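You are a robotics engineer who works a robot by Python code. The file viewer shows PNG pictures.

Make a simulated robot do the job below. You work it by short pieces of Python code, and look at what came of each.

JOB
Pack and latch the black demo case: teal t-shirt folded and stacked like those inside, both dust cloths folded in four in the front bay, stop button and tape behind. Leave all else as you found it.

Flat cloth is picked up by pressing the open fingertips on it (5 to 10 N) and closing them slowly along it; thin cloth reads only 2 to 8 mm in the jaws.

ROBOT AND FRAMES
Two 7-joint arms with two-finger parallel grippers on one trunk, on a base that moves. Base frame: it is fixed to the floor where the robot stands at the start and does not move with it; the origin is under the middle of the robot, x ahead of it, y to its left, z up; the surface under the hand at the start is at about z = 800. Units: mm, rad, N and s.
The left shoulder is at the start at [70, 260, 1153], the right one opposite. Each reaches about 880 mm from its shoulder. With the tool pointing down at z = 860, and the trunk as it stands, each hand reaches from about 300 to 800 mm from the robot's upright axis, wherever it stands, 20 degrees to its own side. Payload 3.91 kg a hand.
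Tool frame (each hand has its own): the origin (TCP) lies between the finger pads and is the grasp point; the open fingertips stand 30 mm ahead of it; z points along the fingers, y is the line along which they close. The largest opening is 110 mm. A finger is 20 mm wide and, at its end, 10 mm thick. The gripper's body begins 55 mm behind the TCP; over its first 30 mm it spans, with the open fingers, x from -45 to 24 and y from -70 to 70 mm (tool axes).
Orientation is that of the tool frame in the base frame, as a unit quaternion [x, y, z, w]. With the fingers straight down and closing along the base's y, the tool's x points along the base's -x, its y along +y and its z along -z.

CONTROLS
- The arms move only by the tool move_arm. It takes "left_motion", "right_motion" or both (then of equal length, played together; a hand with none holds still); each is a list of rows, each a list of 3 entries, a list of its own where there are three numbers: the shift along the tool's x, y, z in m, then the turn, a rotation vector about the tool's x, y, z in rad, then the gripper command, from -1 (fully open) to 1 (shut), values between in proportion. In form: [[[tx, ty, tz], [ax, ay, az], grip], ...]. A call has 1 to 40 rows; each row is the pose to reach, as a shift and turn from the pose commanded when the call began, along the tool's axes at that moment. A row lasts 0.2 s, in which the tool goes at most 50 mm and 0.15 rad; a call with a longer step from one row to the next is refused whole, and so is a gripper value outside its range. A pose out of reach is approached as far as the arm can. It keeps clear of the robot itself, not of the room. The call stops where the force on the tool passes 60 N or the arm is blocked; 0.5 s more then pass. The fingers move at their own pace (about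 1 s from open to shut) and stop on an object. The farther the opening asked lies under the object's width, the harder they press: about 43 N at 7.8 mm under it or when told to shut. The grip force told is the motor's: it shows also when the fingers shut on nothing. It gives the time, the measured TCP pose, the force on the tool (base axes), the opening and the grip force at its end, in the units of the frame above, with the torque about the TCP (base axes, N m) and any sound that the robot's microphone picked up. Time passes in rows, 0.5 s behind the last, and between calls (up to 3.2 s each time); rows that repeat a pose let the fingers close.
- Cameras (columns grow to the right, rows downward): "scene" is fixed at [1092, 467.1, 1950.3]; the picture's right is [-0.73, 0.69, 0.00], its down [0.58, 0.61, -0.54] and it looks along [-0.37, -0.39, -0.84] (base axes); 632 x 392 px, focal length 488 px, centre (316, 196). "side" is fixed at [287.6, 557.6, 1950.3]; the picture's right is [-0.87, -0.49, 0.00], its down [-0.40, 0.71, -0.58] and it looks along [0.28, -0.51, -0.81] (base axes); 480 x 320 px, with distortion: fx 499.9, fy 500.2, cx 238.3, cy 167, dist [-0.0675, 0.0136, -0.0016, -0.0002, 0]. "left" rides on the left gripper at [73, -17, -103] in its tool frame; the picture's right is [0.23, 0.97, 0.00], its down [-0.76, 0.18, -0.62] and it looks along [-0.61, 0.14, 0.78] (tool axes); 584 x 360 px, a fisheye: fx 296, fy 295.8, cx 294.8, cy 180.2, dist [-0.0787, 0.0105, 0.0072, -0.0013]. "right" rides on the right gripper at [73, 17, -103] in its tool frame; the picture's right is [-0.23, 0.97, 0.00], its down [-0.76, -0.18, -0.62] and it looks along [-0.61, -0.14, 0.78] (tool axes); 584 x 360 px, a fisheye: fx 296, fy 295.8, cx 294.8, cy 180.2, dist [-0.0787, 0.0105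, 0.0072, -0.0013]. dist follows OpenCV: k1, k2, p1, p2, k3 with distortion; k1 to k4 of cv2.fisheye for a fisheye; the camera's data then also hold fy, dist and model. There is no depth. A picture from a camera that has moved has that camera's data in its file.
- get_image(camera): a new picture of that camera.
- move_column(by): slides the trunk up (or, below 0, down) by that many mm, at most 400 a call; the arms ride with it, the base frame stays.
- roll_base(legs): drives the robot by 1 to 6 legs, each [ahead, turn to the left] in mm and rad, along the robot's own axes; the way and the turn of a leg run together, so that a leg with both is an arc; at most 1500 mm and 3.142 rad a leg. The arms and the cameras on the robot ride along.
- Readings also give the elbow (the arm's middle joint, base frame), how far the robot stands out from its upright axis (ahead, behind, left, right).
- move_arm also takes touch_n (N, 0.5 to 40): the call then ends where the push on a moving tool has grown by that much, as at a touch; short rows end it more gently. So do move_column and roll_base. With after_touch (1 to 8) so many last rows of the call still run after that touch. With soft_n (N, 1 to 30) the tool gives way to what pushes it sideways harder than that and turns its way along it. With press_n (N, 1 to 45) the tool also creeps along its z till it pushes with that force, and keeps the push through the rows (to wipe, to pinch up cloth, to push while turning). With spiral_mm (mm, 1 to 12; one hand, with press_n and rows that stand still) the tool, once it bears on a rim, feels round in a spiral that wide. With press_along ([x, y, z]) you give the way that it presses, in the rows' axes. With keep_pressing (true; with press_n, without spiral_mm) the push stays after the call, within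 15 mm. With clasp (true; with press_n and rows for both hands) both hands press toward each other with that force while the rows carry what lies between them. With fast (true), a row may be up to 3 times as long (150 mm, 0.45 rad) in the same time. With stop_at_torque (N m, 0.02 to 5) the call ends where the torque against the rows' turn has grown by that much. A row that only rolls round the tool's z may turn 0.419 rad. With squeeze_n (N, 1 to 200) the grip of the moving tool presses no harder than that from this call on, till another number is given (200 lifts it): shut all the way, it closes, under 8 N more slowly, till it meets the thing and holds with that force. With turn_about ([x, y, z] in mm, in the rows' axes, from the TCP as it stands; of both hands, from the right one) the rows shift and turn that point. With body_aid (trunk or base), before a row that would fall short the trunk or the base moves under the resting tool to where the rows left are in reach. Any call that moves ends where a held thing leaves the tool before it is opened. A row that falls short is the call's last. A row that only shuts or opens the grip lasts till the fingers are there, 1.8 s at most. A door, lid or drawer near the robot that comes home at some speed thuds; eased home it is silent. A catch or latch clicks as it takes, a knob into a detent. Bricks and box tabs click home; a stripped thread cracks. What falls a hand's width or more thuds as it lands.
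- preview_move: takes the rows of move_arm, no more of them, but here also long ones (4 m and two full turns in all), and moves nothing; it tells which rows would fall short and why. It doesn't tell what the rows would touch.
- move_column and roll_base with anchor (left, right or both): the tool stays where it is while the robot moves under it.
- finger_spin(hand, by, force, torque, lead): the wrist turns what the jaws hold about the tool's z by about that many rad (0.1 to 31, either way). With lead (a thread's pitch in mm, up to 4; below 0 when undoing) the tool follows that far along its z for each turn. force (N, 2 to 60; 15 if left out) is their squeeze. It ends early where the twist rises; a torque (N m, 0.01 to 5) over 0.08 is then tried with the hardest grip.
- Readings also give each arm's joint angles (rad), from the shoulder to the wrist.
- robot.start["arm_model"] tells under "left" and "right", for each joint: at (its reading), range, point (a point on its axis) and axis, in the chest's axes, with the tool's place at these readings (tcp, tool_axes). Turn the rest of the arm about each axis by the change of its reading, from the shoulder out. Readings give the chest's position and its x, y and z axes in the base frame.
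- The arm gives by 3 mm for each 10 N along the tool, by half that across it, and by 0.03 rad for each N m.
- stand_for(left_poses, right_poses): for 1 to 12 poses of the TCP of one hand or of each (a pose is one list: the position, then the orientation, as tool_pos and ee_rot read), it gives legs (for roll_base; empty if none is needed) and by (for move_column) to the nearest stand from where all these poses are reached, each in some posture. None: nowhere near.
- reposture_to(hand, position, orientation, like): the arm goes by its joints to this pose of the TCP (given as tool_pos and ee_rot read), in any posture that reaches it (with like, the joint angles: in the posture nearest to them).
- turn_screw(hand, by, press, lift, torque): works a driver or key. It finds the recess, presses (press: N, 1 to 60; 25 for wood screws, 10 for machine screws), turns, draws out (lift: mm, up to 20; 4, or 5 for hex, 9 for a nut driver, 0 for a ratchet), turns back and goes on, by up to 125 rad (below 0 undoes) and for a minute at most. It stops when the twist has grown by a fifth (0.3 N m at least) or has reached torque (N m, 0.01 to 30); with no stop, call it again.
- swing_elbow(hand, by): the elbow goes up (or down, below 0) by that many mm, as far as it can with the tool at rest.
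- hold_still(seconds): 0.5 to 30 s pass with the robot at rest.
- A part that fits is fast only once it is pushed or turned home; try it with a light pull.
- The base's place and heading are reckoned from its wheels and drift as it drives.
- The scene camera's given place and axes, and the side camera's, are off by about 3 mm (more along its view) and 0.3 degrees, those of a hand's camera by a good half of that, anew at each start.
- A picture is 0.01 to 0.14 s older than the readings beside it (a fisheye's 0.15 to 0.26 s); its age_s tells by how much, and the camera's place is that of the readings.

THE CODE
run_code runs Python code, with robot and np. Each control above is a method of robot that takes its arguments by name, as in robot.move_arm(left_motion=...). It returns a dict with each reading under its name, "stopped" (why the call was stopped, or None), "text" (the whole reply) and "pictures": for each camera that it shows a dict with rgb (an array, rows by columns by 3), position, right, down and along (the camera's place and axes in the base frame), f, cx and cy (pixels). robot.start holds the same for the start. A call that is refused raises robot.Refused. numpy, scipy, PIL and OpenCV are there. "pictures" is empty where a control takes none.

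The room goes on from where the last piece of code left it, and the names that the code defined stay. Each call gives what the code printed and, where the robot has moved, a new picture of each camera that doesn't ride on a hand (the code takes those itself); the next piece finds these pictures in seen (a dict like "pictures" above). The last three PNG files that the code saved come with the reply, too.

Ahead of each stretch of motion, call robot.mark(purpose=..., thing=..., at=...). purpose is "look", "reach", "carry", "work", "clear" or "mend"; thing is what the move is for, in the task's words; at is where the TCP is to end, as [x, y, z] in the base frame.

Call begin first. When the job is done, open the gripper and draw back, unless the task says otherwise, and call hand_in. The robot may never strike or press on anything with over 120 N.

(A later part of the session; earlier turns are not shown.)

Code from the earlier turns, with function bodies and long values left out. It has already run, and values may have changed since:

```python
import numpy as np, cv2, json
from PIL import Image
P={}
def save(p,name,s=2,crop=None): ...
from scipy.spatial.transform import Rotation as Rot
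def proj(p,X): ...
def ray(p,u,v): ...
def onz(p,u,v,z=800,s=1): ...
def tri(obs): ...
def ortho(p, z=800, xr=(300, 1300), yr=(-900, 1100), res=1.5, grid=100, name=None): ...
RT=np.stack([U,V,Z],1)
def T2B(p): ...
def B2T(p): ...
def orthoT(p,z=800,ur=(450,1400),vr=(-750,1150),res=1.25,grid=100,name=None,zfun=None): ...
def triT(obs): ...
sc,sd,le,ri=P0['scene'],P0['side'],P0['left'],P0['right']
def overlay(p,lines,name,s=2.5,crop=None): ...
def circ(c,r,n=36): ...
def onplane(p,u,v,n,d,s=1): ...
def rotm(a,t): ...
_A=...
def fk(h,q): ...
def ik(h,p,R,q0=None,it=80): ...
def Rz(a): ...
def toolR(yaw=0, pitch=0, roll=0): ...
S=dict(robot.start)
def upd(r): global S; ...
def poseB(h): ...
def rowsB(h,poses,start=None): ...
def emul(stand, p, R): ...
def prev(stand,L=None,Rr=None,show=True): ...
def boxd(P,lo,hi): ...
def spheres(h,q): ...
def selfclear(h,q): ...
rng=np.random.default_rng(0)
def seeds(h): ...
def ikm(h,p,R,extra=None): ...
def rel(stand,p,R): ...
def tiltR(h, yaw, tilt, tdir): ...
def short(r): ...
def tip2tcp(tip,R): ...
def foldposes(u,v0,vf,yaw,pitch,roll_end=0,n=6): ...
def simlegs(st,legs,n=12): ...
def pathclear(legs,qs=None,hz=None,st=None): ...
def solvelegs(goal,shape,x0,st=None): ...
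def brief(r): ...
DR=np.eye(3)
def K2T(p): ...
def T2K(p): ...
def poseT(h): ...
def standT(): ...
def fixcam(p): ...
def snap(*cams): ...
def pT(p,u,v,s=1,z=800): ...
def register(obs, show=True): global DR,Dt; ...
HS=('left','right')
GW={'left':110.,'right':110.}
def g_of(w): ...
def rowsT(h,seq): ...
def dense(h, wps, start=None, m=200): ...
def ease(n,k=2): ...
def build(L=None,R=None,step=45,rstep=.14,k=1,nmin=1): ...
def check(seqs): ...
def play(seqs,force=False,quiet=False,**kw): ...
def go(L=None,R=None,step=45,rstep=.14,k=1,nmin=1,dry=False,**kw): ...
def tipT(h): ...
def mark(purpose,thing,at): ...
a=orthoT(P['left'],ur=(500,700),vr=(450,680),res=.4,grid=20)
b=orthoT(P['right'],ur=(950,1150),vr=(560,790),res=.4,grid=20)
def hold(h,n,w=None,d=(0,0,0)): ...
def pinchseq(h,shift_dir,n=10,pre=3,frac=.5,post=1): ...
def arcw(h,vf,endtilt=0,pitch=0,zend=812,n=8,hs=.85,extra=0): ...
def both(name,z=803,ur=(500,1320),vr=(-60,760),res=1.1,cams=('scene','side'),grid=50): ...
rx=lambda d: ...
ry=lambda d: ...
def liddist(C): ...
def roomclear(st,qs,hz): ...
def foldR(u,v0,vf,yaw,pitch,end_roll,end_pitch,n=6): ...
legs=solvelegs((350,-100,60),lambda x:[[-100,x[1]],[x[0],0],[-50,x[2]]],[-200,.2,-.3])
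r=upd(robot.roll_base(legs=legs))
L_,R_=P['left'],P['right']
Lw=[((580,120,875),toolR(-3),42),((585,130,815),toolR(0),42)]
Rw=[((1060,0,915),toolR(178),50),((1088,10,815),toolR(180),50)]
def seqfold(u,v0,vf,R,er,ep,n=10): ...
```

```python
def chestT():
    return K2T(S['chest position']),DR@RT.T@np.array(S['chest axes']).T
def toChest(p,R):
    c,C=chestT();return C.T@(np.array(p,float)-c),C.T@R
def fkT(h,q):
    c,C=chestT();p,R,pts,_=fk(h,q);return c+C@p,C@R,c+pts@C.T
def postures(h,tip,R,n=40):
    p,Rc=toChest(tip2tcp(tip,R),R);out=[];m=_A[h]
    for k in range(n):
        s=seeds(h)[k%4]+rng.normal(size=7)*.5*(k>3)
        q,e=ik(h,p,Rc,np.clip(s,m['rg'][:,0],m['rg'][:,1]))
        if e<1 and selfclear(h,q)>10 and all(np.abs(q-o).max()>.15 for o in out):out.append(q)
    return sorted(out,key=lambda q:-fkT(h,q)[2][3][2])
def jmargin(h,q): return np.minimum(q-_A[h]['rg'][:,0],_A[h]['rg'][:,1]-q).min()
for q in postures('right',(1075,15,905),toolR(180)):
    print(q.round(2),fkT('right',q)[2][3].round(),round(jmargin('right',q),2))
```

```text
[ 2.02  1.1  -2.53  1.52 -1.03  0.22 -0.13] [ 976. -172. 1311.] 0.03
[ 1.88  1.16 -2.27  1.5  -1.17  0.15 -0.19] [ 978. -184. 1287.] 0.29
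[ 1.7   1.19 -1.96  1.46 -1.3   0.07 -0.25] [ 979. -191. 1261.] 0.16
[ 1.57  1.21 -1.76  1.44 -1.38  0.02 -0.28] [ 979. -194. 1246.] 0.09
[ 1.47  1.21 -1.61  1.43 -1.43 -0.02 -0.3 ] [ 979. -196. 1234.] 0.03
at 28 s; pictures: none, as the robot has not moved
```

```python
def jpath(h,q1,n=8):
    q0=np.array(S[h+'_joint angles'])
    for k in range(n+1):
        q=q0+(q1-q0)*k/n;p,R,pts=fkT(h,q);st=standT()
        print((p+30*R[:,2]).round(),R[:,2].round(2),pts[3].round(),{a:round(b) for a,b in roomclear(st,{h:q},st[3]).items() if a in('lid','wallR','wallB')})
def repost(h,tip,R,like):
    p=tip2tcp(tip,R)
    r=upd(robot.reposture_to(hand=h,position=T2K(p).tolist(),orientation=Rot.from_matrix(RT@DR.T@R).as_quat().tolist(),like=[float(x) for x in like]));brief(r);return r
q1=np.array([1.88,1.16,-2.27,1.5,-1.17,0.15,-0.19])
jpath('right',q1)
mark('reach','teal t-shirt',(1088,12,845))
repost('right',(1075,15,905),toolR(180),q1)
s=build(None,[((1088,12,815),toolR(180),50)],step=40);s['right']+=seqfold(1088,34,200,toolR(180),25,25);print(check(s))
```

```text
[ 956. -127.  929.] [-0.  0. -1.] [ 927. -359. 1254.] {'wallR': 225, 'wallB': 236, 'lid': 73}
[ 961. -105.  917.] [-0.04  0.01 -1.  ] [ 938. -338. 1248.] {'wallR': 245, 'wallB': 225, 'lid': 59}
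[968. -85. 906.] [-0.08  0.02 -1.  ] [ 949. -317. 1245.] {'wallR': 265, 'wallB': 213, 'lid': 45}
[977. -65. 898.] [-0.1   0.02 -1.  ] [ 957. -294. 1245.] {'wallR': 287, 'wallB': 200, 'lid': 30}
[989. -47. 892.] [-0.1   0.02 -0.99] [ 965. -272. 1248.] {'wallR': 308, 'wallB': 186, 'lid': 15}
[1005.  -30.  889.] [-0.1   0.01 -1.  ] [ 971. -249. 1253.] {'wallR': 329, 'wallB': 171, 'lid': 5}
[1024.  -14.  889.] [-0.08  0.01 -1.  ] [ 975. -227. 1261.] {'wallR': 350, 'wallB': 153, 'lid': 8}
[1047.   -0.  894.] [-0.05  0.   -1.  ] [ 977. -206. 1272.] {'wallR': 370, 'wallB': 134, 'lid': 21}
[1074.   12.  903.] [-0. -0. -1.] [ 978. -185. 1285.] {'wallR': 390, 'wallB': 113, 'lid': 33}
t=29.9 stopped=None
 left: T[549.6  71.3 929.6] tip[548.3  66.1 900.1] z[-0.04 -0.17 -0.98] y[ 0.21  0.96 -0.18] F[-0.   0.2 -0.2] w=42.9 g=0.1 q=[ 1.56 -0.33 -1.78  1.94 -1.23  0.01  2.56] elb[ 452.  328. 1239.]
 right: T[1075.4   15.5  935. ] tip[1075.3   15.4  905. ] z[-0. -0. -1.] y[ 0. -1.  0.] F[-0.2  0.2 -0.2] w=56.4 g=0.1 q=[ 1.87  1.16 -2.24  1.49 -1.19  0.15 -0.21] elb[ 962. -191. 1284.]
 stand [ 340.3  -94.4   60.1 1251. ]
every row is in reach
at 30 s; pictures: scene, side
```

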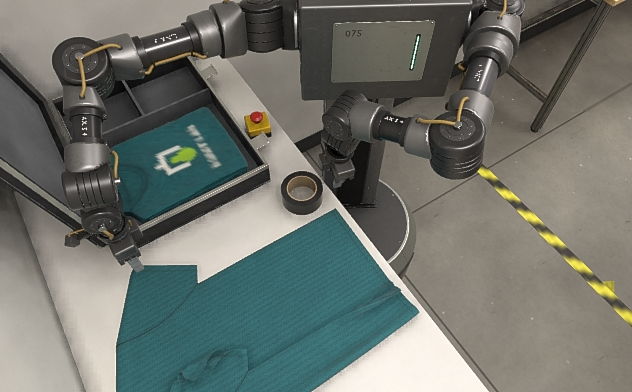

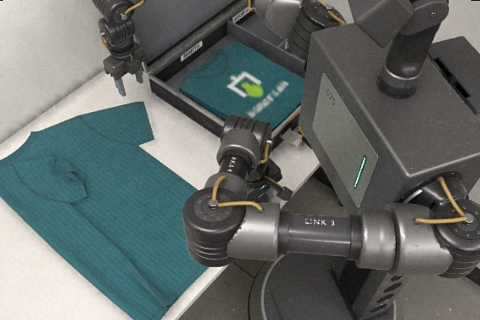

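```python
Lw=[((578,120,875),toolR(-3),42),((585,130,812),toolR(0),42)]
Rw=[((1087,13,812),toolR(180),50)]
mark('reach','teal t-shirt',(585,130,842))
go(Lw,Rw,step=35)
snap('left','right')
a=orthoT(P['left'],z=803,ur=(500,700),vr=(0,230),res=.4,grid=20);b=orthoT(P['right'],z=803,ur=(950,1150),vr=(-100,130),res=.4,grid=20)
Image.fromarray(np.hstack([a,b])).save('o3.png')
```

```text
t=32.3 stopped=None
 left: T[585.  130.6 842.9] tip[585.  130.5 812.9] z[ 0. -0. -1.] y[ 0.  1. -0.] F[-0.   0.1 -0.3] w=42.9 g=0.1 q=[ 1.45 -0.37 -2.    1.67 -1.2  -0.15  2.55] elb[ 456.  314. 1197.]
 right: T[1087.2   12.5  841.6] tip[1087.4   12.5  811.6] z[ 0.01  0.   -1.  ] y[ 0. -1. -0.] F[-0.2  0.1  0. ] w=50.5 g=0.1 q=[ 1.57  1.1  -2.18  1.33 -0.97  0.13 -0.26] elb[ 965. -165. 1234.]
 stand [ 340.5  -94.7   60.1 1252.5]
 left joints allow a turn about the tool's z of: [5.585, -0.524]
 right joints allow a turn about the tool's z of: [3.491, -2.793]
at 32 s; pictures: scene, side, o3.png
```

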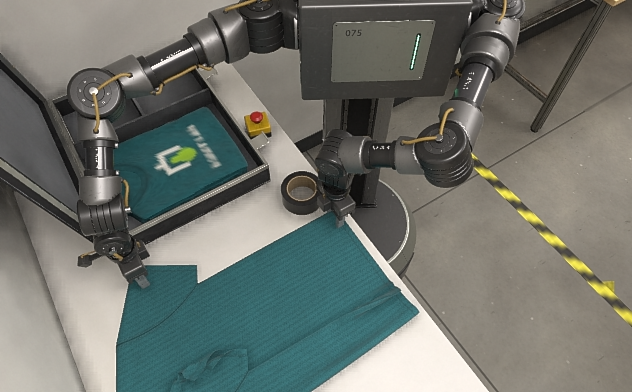

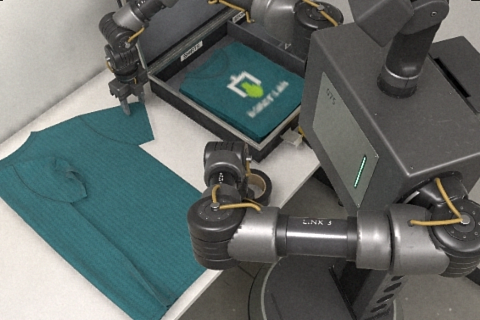

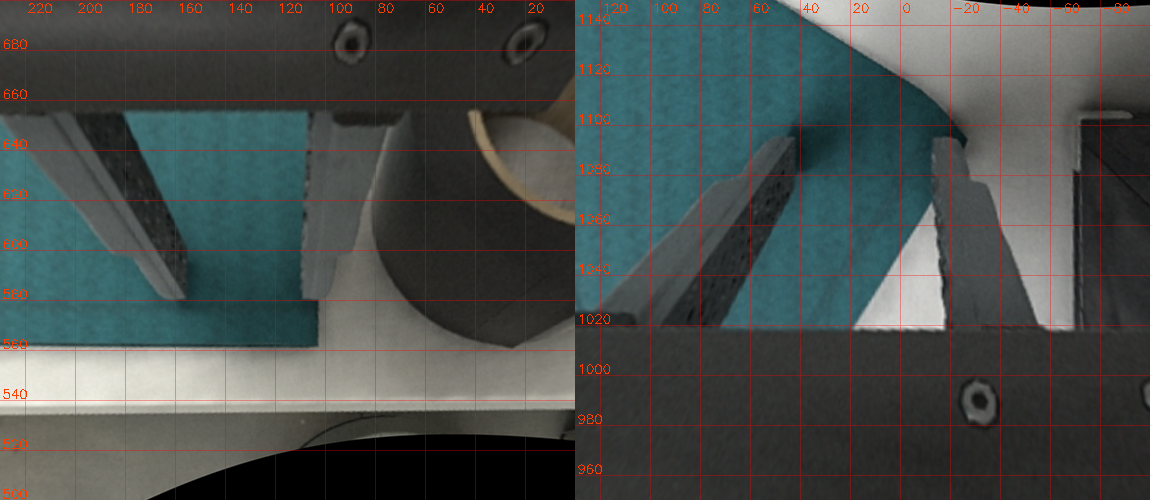

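```python
def pinch(spec,press=8,n=10,pre=7,drop=7):
    # spec: hand -> (lateral correction, direction of the resting finger, fraction)
    s={}
    for h,(corr,sd_,frac) in spec.items():
        p,R=poseT(h);w0=GW[h];p1=p+np.array([corr[0],corr[1],-drop]);d=np.array(sd_,float)*w0*frac
        s[h]=[(p+np.array([corr[0],corr[1],-drop*.4]),R,w0)]+[(p1,R,w0)]*pre+[(p1+d*k/n,R,w0*(1-k/n)) for k in range(1,n+1)]+[(p1+d,R,0)]
    return play(s,press_n=press)
mark('work','teal t-shirt',(585,153,832))
pinch({'left':((0,4),(0,1,0),.45),'right':((2,4),(0,1,0),.45)})
snap('left','right');
Image.fromarray(np.hstack([np.array(Image.fromarray(P[c]['rgb'][40:190,210:380]).resize((765,675),Image.LANCZOS)) for c in HS])).save('o1.png')
```

```text
t=36.4 stopped=None
 left: T[585.  151.1 832. ] tip[585.1 151.1 802. ] z[ 0.  0. -1.] y[0. 1. 0.] F[-0.1 -2.   7.7] w=4.6 g=10.5 q=[ 1.43 -0.33 -2.02  1.63 -1.18 -0.16  2.48] elb[ 448.  326. 1191.]
 right: T[1089.    38.2  832.1] tip[1089.1   38.3  802.1] z[ 0.  0. -1.] y[-0. -1. -0.] F[-0.6 -1.7  6.9] w=4.6 g=5.7 q=[ 1.52  1.02 -2.17  1.23 -0.95  0.18 -0.25] elb[ 963. -136. 1224.]
 stand [ 339.1  -95.6   60.1 1252.5]
 left joints allow a turn about the tool's z of: [5.585, -0.524]
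 right joints allow a turn about the tool's z of: [3.491, -2.793]
at 37 s; pictures: scene, side, o1.png
```

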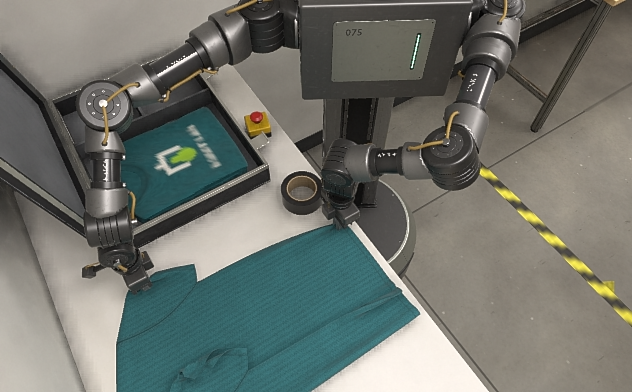

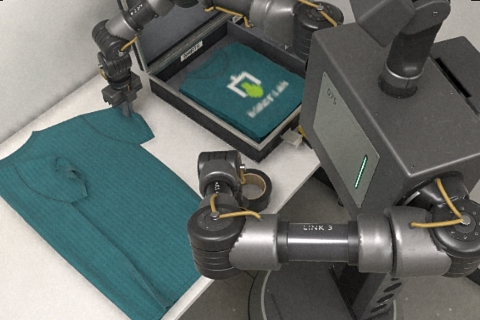

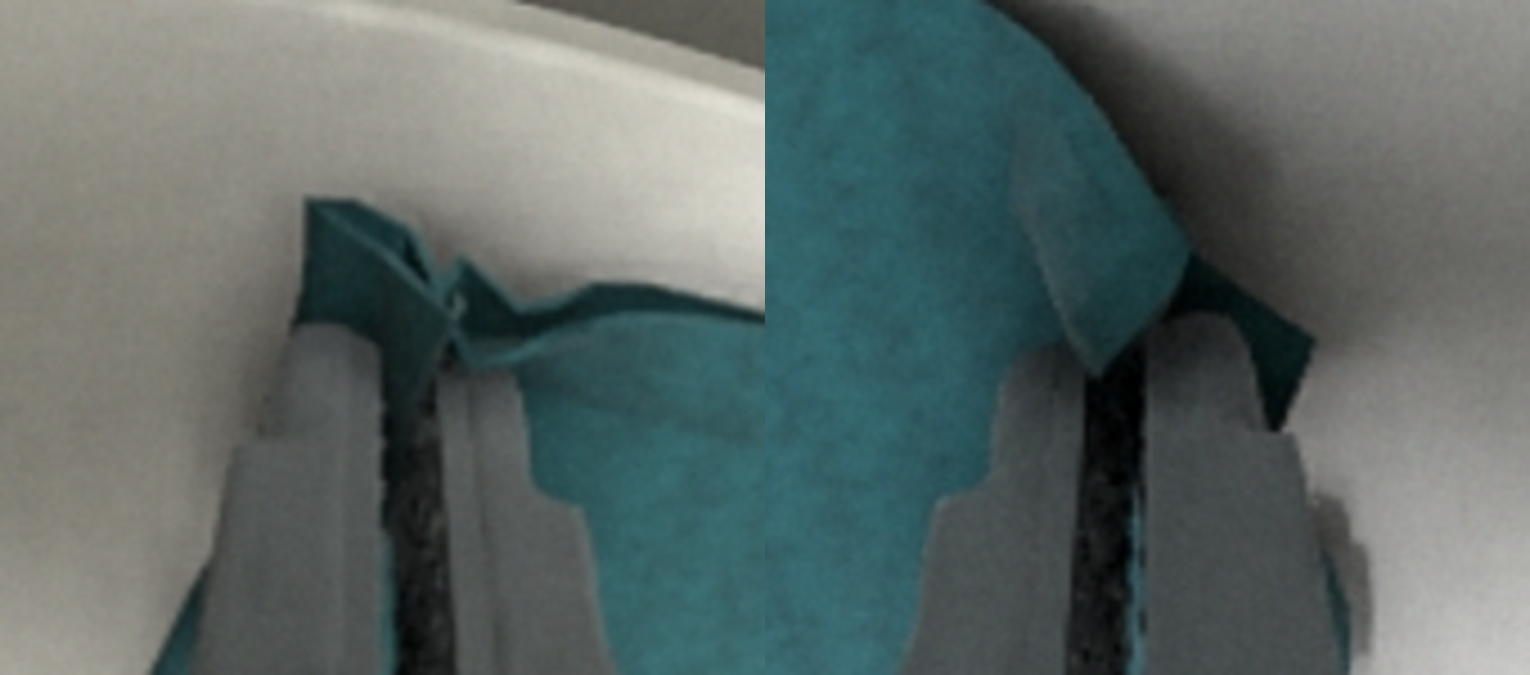

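```python
def arc2(h,vend,er=0,ep=0,zend=815,n=8,hs=.85):
    t=tipT(h);_,R=poseT(h);vf=(t[1]+vend)/2;r=t[1]-vf;out=[]
    for k in range(1,n+1):
        a=np.pi*k/n;f=k/n
        out.append(((t[0],vf+r*np.cos(a),t[2]+(zend-t[2])*f+hs*abs(r)*np.sin(a)),ry(ep*f)@rx(er*f)@R,0,1))
    return out
mark('work','teal t-shirt',(585,247,845))
go(arc2('left',246,-20,0,816),arc2('right',356,25,25,822),step=35)
snap('left','right','scene','side');save(P['left'],'o1.png',2);save(P['right'],'o2.png',2)
both('o3.png')
```

```text
t=40.2 stopped=None
 left: T[584.7 257.8 841.2] tip[584.8 247.5 813. ] z[ 0.   -0.34 -0.94] y[ 0.    0.94 -0.34] F[0.5 0.5 0.4] w=4.6 g=9.8 q=[ 1.43 -0.03 -1.96  1.42 -1.03  0.24  2.  ] elb[ 370.  407. 1188.]
 right: T[1077.7  344.3  842.4] tip[1089.2  357.1  817.8] z[ 0.38  0.42 -0.82] y[ 0.18 -0.91 -0.39] F[-1.6  0.4  0.2] w=4.3 g=5.4 q=[ 1.39  0.55 -2.05  0.89 -0.54 -0.16 -0.16] elb[ 904.   31. 1178.]
 stand [ 340.3  -94.7   60.1 1252.1]
 left joints allow a turn about the tool's z of: [5.411, -1.222]
 right joints allow a turn about the tool's z of: [6.283, -3.142]
at 40 s; pictures: scene, side, o1.png, o2.png, o3.png
```

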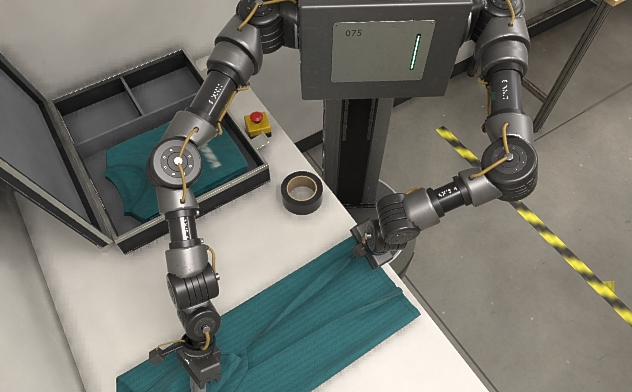

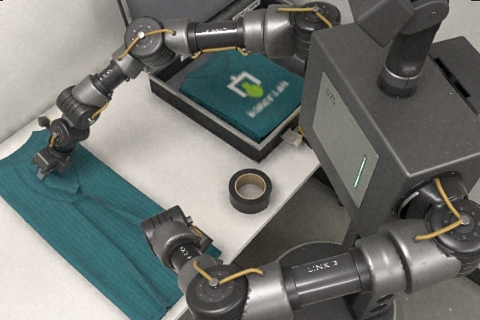

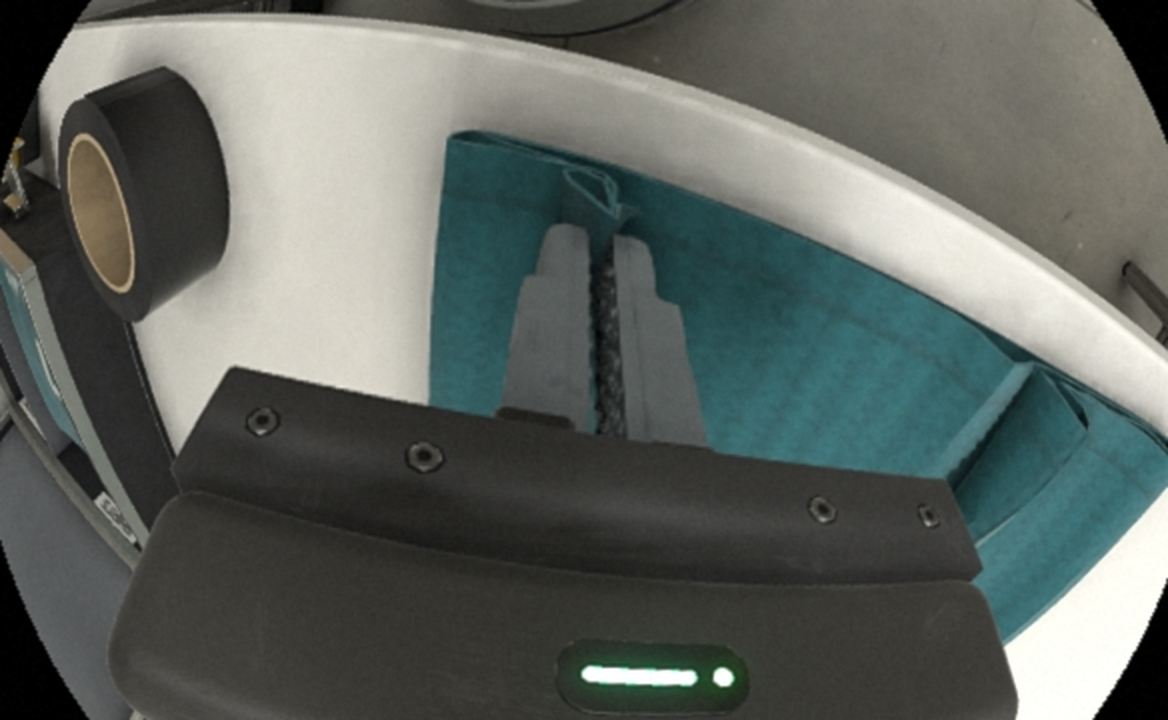

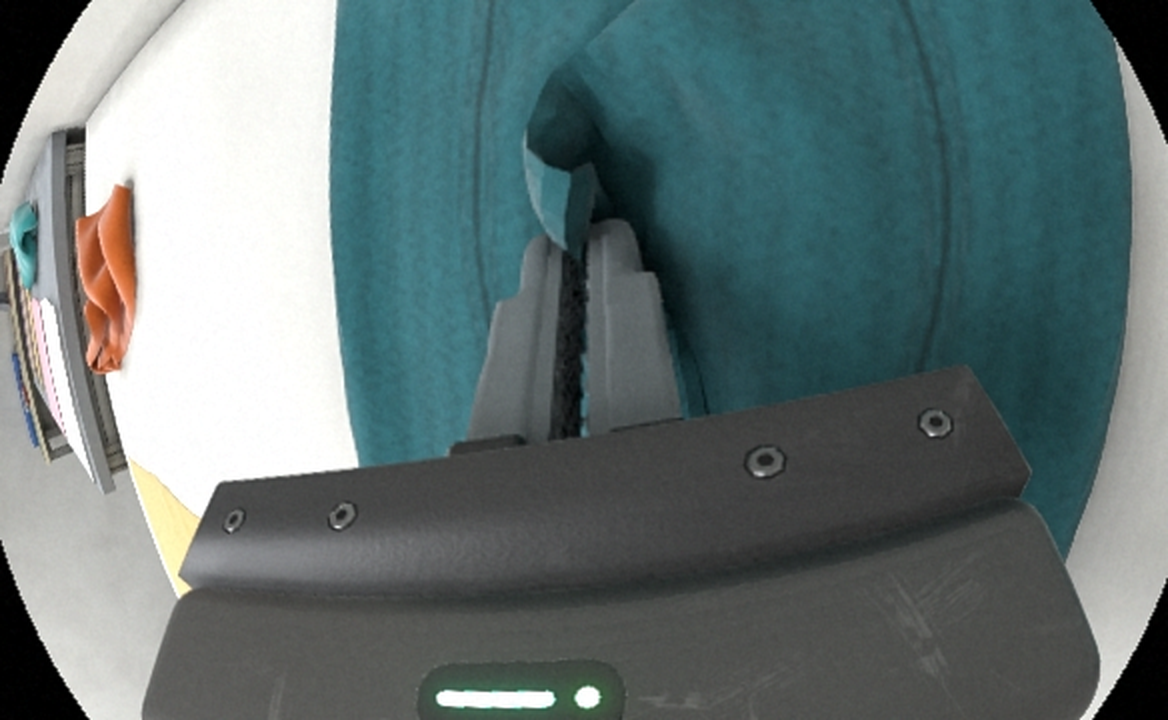

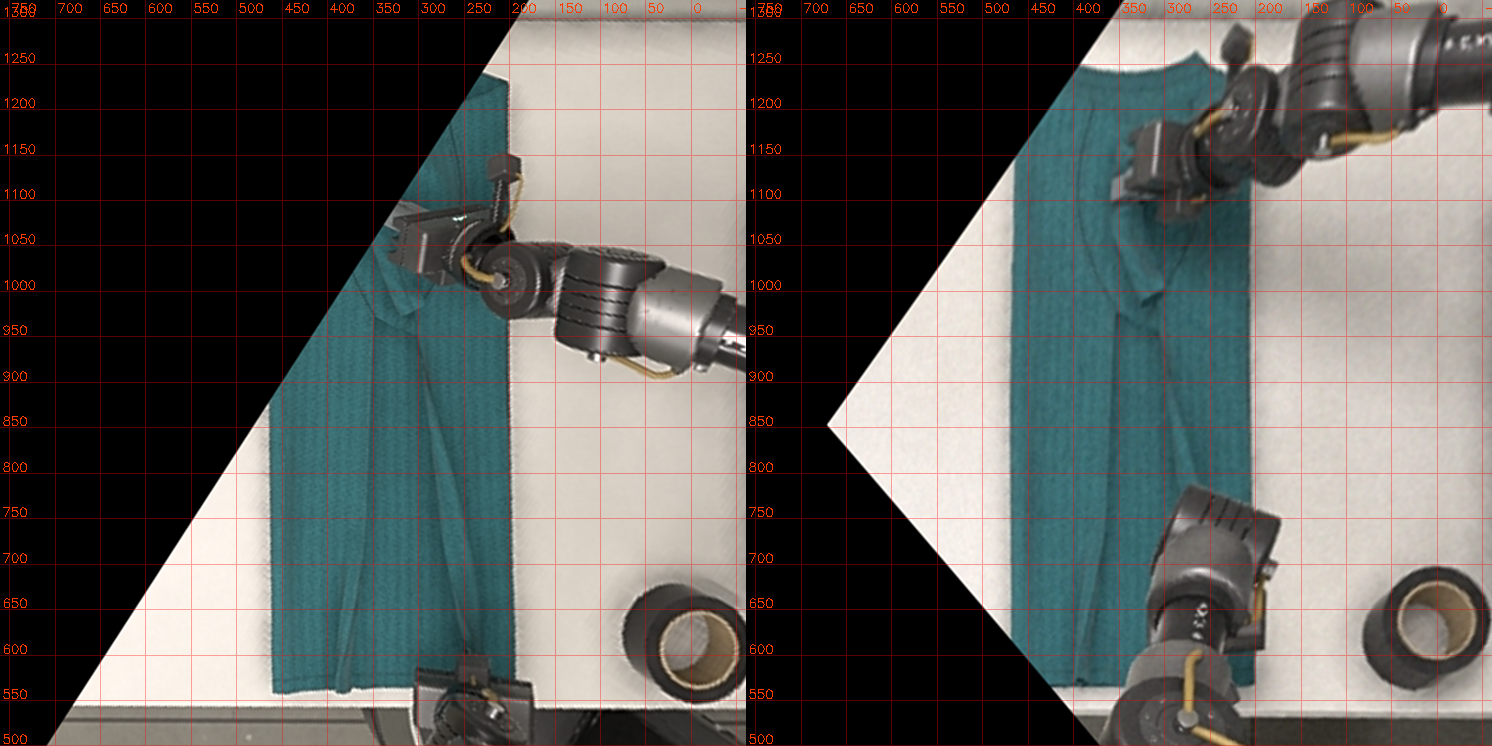

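```python
_,RL=poseT('left');_,RR=poseT('right');tl=tipT('left');tr=tipT('right')
Lw=[(tl+[0,2,3],RL,14,1),(tl+[0,6,5],RL,24,2),(tl+[0,10,5],RL,24,2)]
Rw=[(tr+[0,2,3],RR,14,1),(tr+[0,6,5],RR,24,2),(tr+[0,10,5],RR,24,2)]
mark('clear','teal t-shirt',(600,300,930))
go(Lw,Rw,nmin=4,k=0)
snap('left','right');
Image.fromarray(np.hstack([np.array(Image.fromarray(P[c]['rgb'][20:190,190:400]).resize((756,612),Image.LANCZOS)) for c in HS])).save('o1.png')
```

```text
t=42.4 stopped=None
 left: T[584.7 268.2 844.7] tip[584.9 257.9 816.5] z[ 0.   -0.34 -0.94] y[-0.    0.94 -0.34] F[ 0.2  0.2 -0.5] w=24.0 g=0.1 q=[ 1.44 -0.03 -1.96  1.4  -1.03  0.26  1.97] elb[ 368.  409. 1192.]
 right: T[1077.5  354.1  846.5] tip[1089.   366.8  821.9] z[ 0.38  0.42 -0.82] y[ 0.18 -0.91 -0.39] F[-1.3  0.1 -0.2] w=24.0 g=0.0 q=[ 1.39  0.52 -2.05  0.84 -0.55 -0.14 -0.16] elb[ 899.   40. 1177.]
 stand [ 340.4  -94.5   60.1 1252. ]
 left joints allow a turn about the tool's z of: [5.236, -1.222]
 right joints allow a turn about the tool's z of: [6.283, -3.142]
at 43 s; pictures: scene, side, o1.png
```

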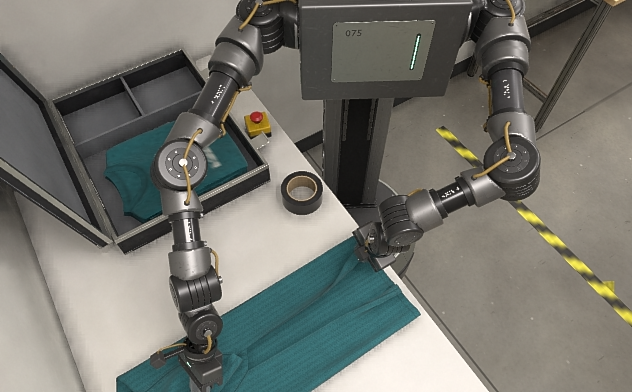

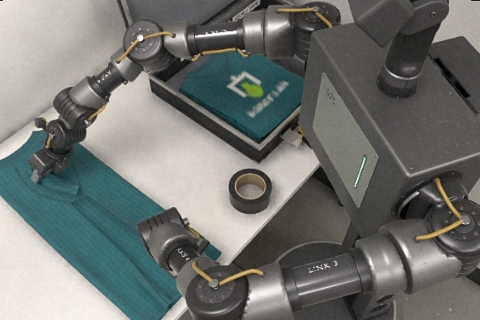

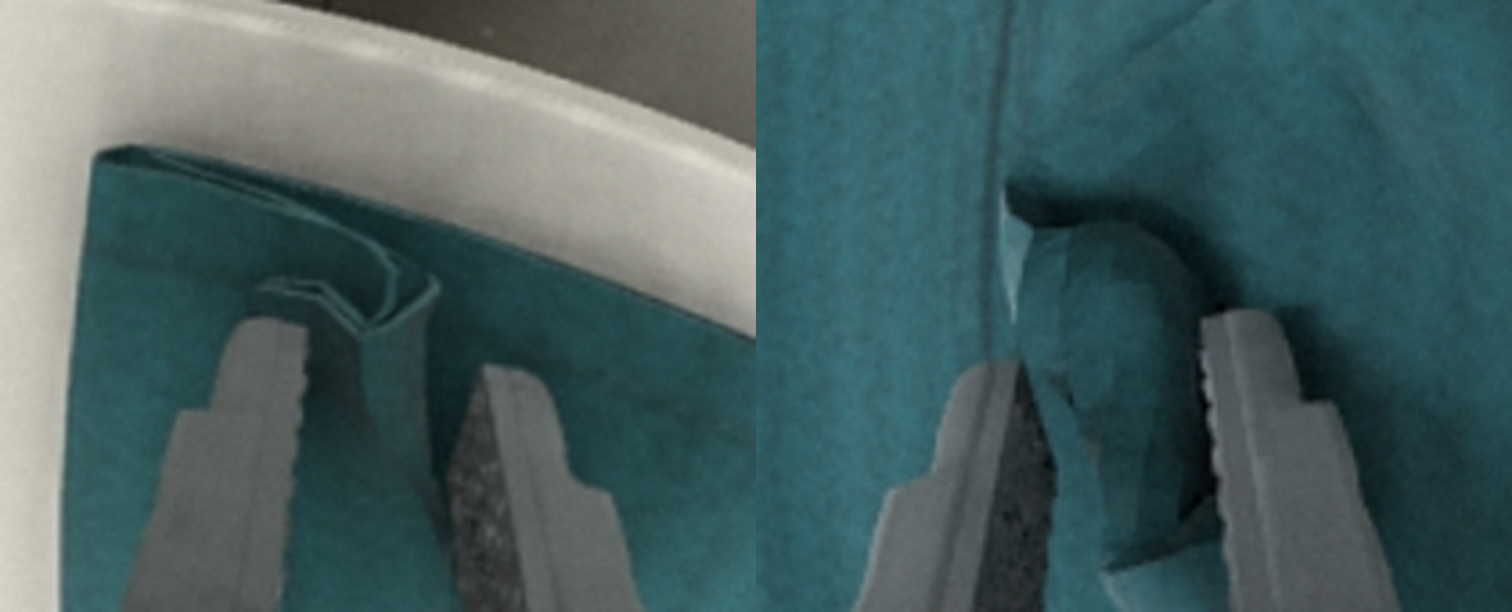

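```python
_,RL=poseT('left');_,RR=poseT('right');tl=tipT('left');tr=tipT('right')
hd=standT()[2]
def robT(x,y,z,st=None):
    st=st or standT();return Rz(np.radians(st[2]))@np.array([x,y,0])+[st[0],st[1],z]
Lw=[(tl+[0,42,1],RL,26,2.2),(tl+[0,58,35],RL,30,1.2),(robT(500,90,935),toolR(hd-100),50,4)]
Rw=[(tr+[0,30,2],RR,26,2.2),(tr+[-5,35,40],RR,30,1.2),(robT(560,-200,950),toolR(hd+130,0),50,4)]
go(Lw,Rw,dry=True)
go(Lw,Rw)
snap('left','right','scene','side');save(P['left'],'o1.png',2);save(P['right'],'o2.png',2)
both('o3.png')
```

```text
22 every row is in reach
t=47.6 stopped=None
 left: T[512.5 383.5 966. ] tip[512.5 383.6 936. ] z[ 0.  0. -1.] y[0.64 0.77 0.  ] F[-0.1 -0.   0.1] w=49.1 g=0.0 q=[ 1.83  0.16 -2.07  1.76 -1.08  0.17  1.4 ] elb[ 305.  443. 1335.]
 right: T[792.3 291.2 979.7] tip[792.5 291.1 949.7] z[ 0.01 -0.   -1.  ] y[ 0.18 -0.98  0.  ] F[ 0.  -0.2 -0.2] w=50.0 g=0.0 q=[ 1.79  0.39 -2.    1.6  -1.23  0.19  0.5 ] elb[ 871.   80. 1318.]
 stand [ 340.4  -94.3   60.1 1251.3]
 left joints allow a turn about the tool's z of: [4.538, -1.571]
 right joints allow a turn about the tool's z of: [2.443, -3.665]
at 48 s; pictures: scene, side, o1.png, o2.png, o3.png
```

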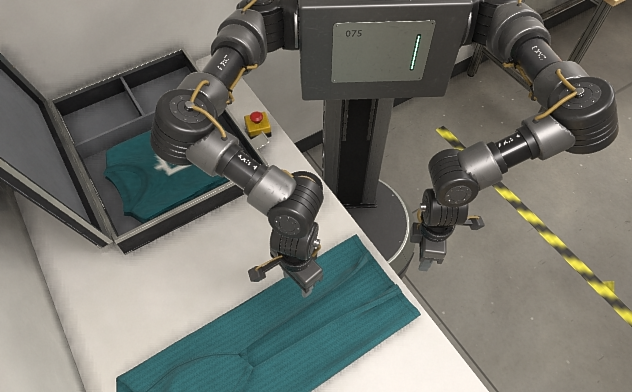

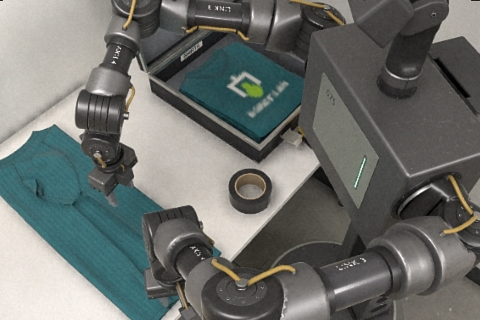

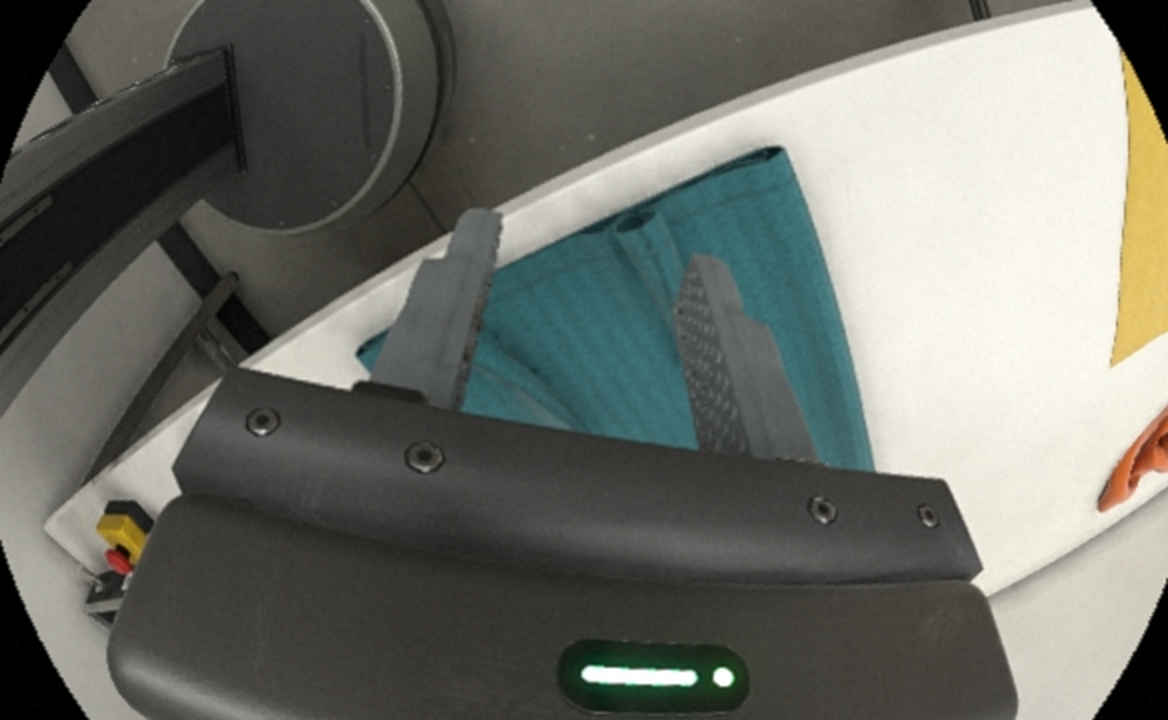

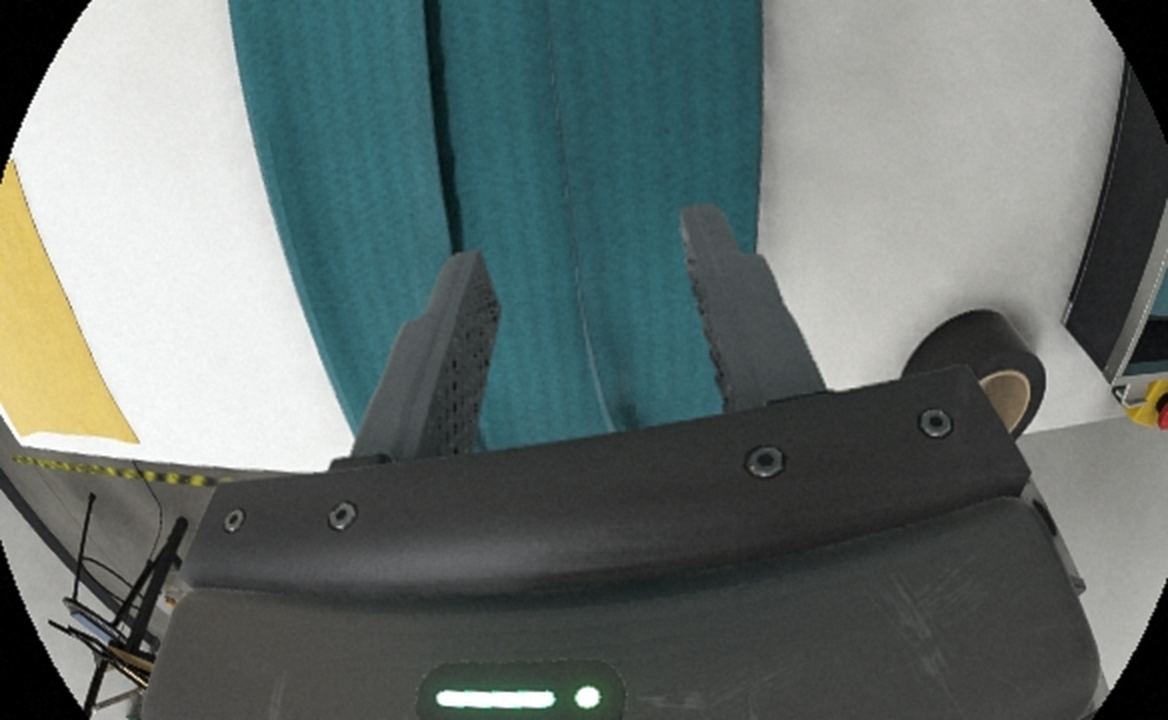

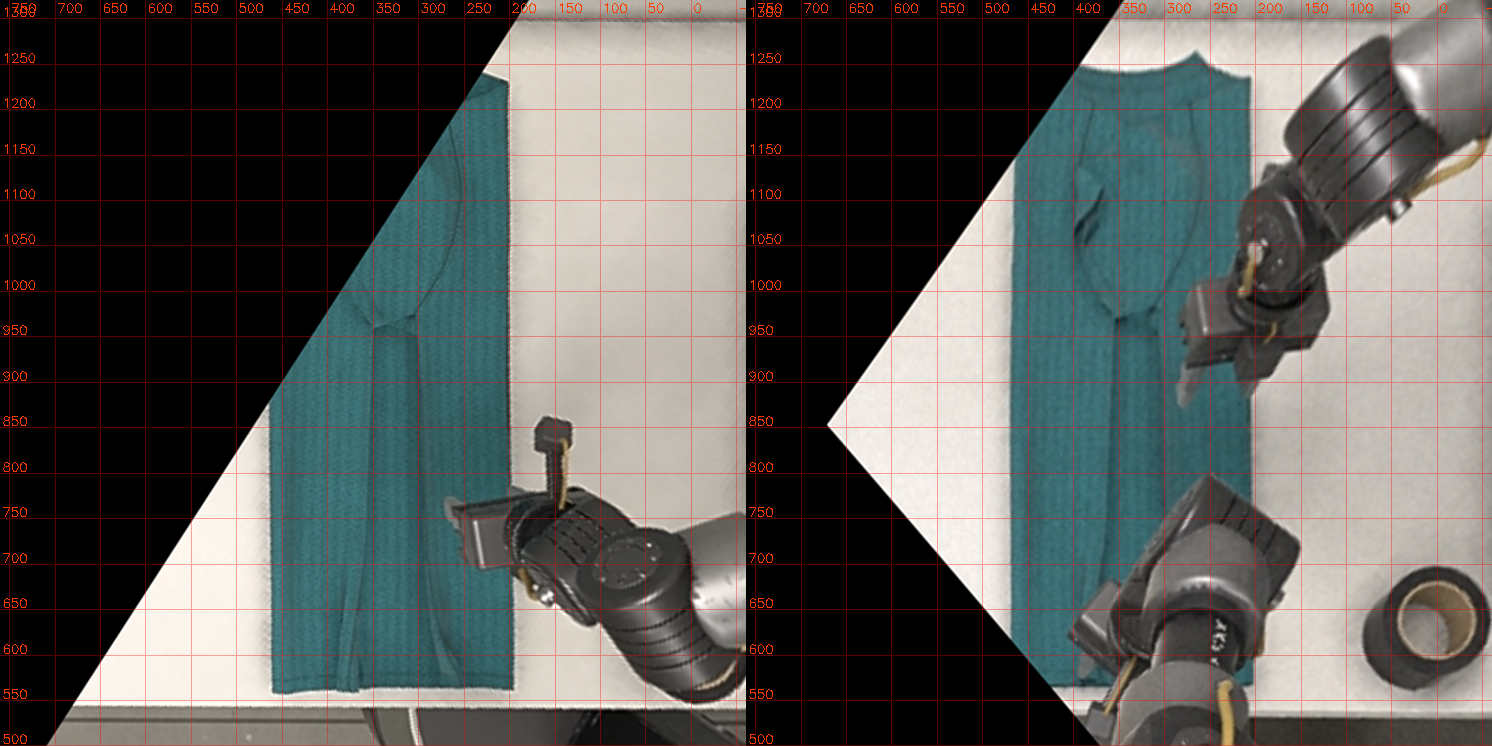

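```python
def Rp(h,pitch): return ry(pitch)@toolR(180)
VL,VR=432,240
for dz in (0,-60,-100):
  for u0,p0,ride,pe in [(505,12,440,90),(505,8,440,95),(490,15,400,90)]:
    seq={}
    for h,v in (('left',VL),('right',VR)):
        sg=1 if h=='left' else -1
        pts=[((1130,v+sg*20,900),ry(5)@toolR(-sg*165)),((1220,v+sg*18,830),Rp(h,p0)),((1220,v+sg*18,802),Rp(h,p0)),((1220,v,802),Rp(h,p0)),((1195,v,890),Rp(h,p0+10)),((1135,v,975),Rp(h,35)),
             ((650+ride,v,930),Rp(h,60)),((615+ride,v,870),Rp(h,80)),((600+ride,v,825),Rp(h,pe)),((540+ride,v,830),Rp(h,pe))]
        seq[h]=[(tip2tcp(p,R),R) for p,R in pts]
    print(dz,u0,p0,ride,pe,short(prev((u0,336,0,dz),seq['left'],seq['right'],show=False)))
legs=solvelegs((505,336,0),lambda x:[[60,x[1]],[x[0],0],[160,x[2]]],[250,.3,-1.3]);print(legs,pathclear(legs))
```

```text
0 505 12 440 90 left hand would fall short: row 7, 8, 9, 10 (row 7: the arm would meet the other arm; short by 7.0 mm and 0.035 rad | right hand would fall short: row 8, 9, 10 (row 8: joint 3, 5 at its end (1 is at the shoulder); short by 71.0 mm and 0.314 rad
0 505 8 440 95 left hand would fall short: row 3, 4, 7, 8, 9, 10 (row 3: joint 3 at its end (1 is at the shoulder); short by 19.0 mm and 0.0 rad | right hand would fall short: row 3, 4, 8, 9, 10 (row 3: joint 3 at its end (1 is at the shoulder); short by 18.0 mm and 0.0 rad
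0 490 15 400 90 left hand would fall short: row 7, 8, 9, 10 (row 7: the arm would meet the other arm; short by 20.0 mm and 0.087 rad | right hand would fall short: row 8, 9, 10 (row 8: joint 3, 5 at its end (1 is at the shoulder); short by 81.0 mm and 0.367 rad
-60 505 12 440 90 left hand would fall short: row 7, 8, 9, 10 (row 7: the arm would meet the other arm; short by 7.0 mm and 0.035 rad | right hand would fall short: row 8, 9, 10 (row 8: joint 3, 5 at its end (1 is at the shoulder); short by 66.0 mm and 0.297 rad
-60 505 8 440 95 left hand would fall short: row 7, 8, 9, 10 (row 7: the arm would meet the other arm; short by 7.0 mm and 0.035 rad | right hand would fall short: row 8, 9, 10 (row 8: joint 3, 5 at its end (1 is at the shoulder); short by 66.0 mm and 0.297 rad
-60 490 15 400 90 left hand would fall short: row 8, 9, 10 (row 8: joint 3, 5 at its end (1 is at the shoulder); short by 75.0 mm and 0.367 rad | right hand would fall short: row 7, 8, 9, 10 (row 7: the arm would meet the other arm; short by 17.0 mm and 0.07 rad
-100 505 12 440 90 left hand would fall short: row 7, 8, 9, 10 (row 7: the arm would meet the other arm; short by 5.0 mm and 0.035 rad | right hand would fall short: row 8, 9, 10 (row 8: joint 3, 5 at its end (1 is at the shoulder); short by 60.0 mm and 0.279 rad
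-100 505 8 440 95 left hand would fall short: row 7, 8, 9, 10 (row 7: the arm would meet the other arm; short by 5.0 mm and 0.035 rad | right hand would fall short: row 8, 9, 10 (row 8: joint 3, 5 at its end (1 is at the shoulder); short by 60.0 mm and 0.279 rad
-100 490 15 400 90 left hand would fall short: row 7, 8, 9, 10 (row 7: the arm would meet the other arm; short by 15.0 mm and 0.052 rad | right hand would fall short: row 8, 9, 10 (row 8: joint 2, 3, 5 at its end (1 is at the shoulder); short by 70.0 mm and 0.314 rad
[[60.0, 0.3939], [279.3, 0.0], [160.0, -1.4431]] (array([505., 336.,  -0.]), {'wallR': 407, 'wallB': 143, 'lid': 113, 'col': 56, 'legs': 250})
at 48 s; pictures: scene, side
```

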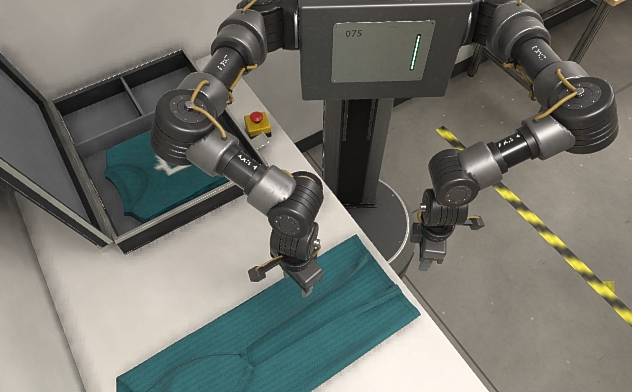

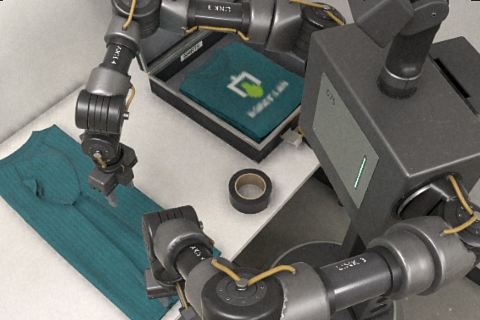

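```python
for dz in (0,-80):
  for xe,inw,pe in [(600,15,90),(600,25,90),(660,15,90),(720,10,90),(760,0,90),(660,25,95)]:
    seq={}
    for h,v in (('left',VL),('right',VR)):
        sg=1 if h=='left' else -1;Y=lambda f:Rz(np.radians(-sg*inw*f))
        pts=[((1130,v+sg*20,900),ry(5)@toolR(-sg*165)),((1220,v,802),Rp(h,12)),((1195,v,890),Rp(h,22)),((1150,v,975),Y(.3)@Rp(h,35)),
             ((505+xe+40,v,930),Y(.7)@Rp(h,60)),((505+xe+15,v,870),Y(1)@Rp(h,80)),((505+xe,v,825),Y(1)@Rp(h,pe)),((505+xe-50,v,830),Y(1)@Rp(h,pe))]
        seq[h]=[(tip2tcp(p,R),R) for p,R in pts]
    print(dz,xe,inw,pe,short(prev((505,336,0,dz),seq['left'],seq['right'],show=False)))
```

```text
0 600 15 90 every row is in reach
0 600 25 90 every row is in reach
0 660 15 90 every row is in reach
0 720 10 90 every row is in reach
0 760 0 90 every row is in reach
0 660 25 95 every row is in reach
-80 600 15 90 left hand would fall short: row 6 (row 6: joint 3 at its end (1 is at the shoulder); short by 38.0 mm and 0.192 rad | right hand would fall short: row 6 (row 6: joint 3 at its end (1 is at the shoulder); short by 38.0 mm and 0.175 rad
-80 600 25 90 every row is in reach
-80 660 15 90 every row is in reach
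-80 720 10 90 every row is in reach
-80 760 0 90 every row is in reach
-80 660 25 95 every row is in reach
at 48 s; pictures: scene, side
```

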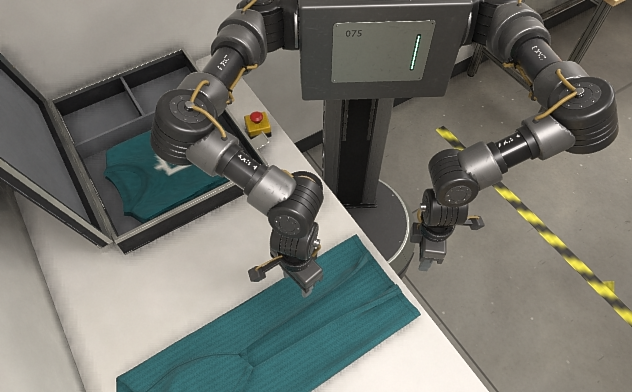

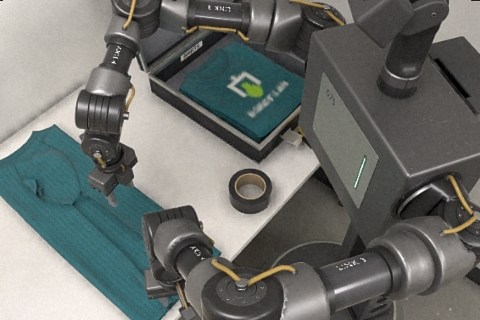

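```python
print('bench leg behind',pT(sc,535,131,1,0),'tape line',pT(sc,482,172,1,0),pT(sc,630,322,1,0))
legs=solvelegs((500,336,0),lambda x:[[60,x[1]],[x[0],0],[160,x[2]]],[250,.3,-1.3]);print(legs,pathclear(legs))
mark('reach','teal t-shirt',(1000,336,970))
r=upd(robot.roll_base(legs=legs));brief(r)
snap('left','right','scene','side');save(P['left'],'o1.png',2);save(P['right'],'o2.png',2)
both('o3.png',cams=('left','right'))
```

```text
bench leg behind [-872.05883219 -116.64614199    0.        ] tape line [-4.57008889e+02 -7.24416335e+01 -2.27373675e-13] [-438.93448514  811.77880397    0.        ]
[[60.0, 0.4072], [278.1, 0.0], [160.0, -1.4563]] (array([500., 336.,   0.]), {'wallR': 407, 'wallB': 147, 'lid': 114, 'col': 60, 'legs': 250})
t=54.6 stopped=None
 left: T[992.4 433.7 965.7] tip[992.5 433.7 935.7] z[ 0.  0. -1.] y[ 0.99 -0.15  0.  ] F[ 0.1  0.1 -0.2] w=49.1 g=0.0 q=[ 1.84  0.16 -2.08  1.76 -1.06  0.18  1.41] elb[ 932.  628. 1338.]
 right: T[1058.5  145.9  980.2] tip[1058.4  145.8  950.2] z[-0. -0. -1.] y[-0.75 -0.66  0.  ] F[ 0.2 -0.1  0. ] w=50.0 g=0.0 q=[ 1.79  0.39 -2.    1.6  -1.23  0.2   0.49] elb[ 914.  -43. 1318.]
 stand [4.9450e+02 3.3370e+02 1.2000e+00 1.2518e+03]
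at 55 s; pictures: scene, side, o1.png, o2.png, o3.png
```

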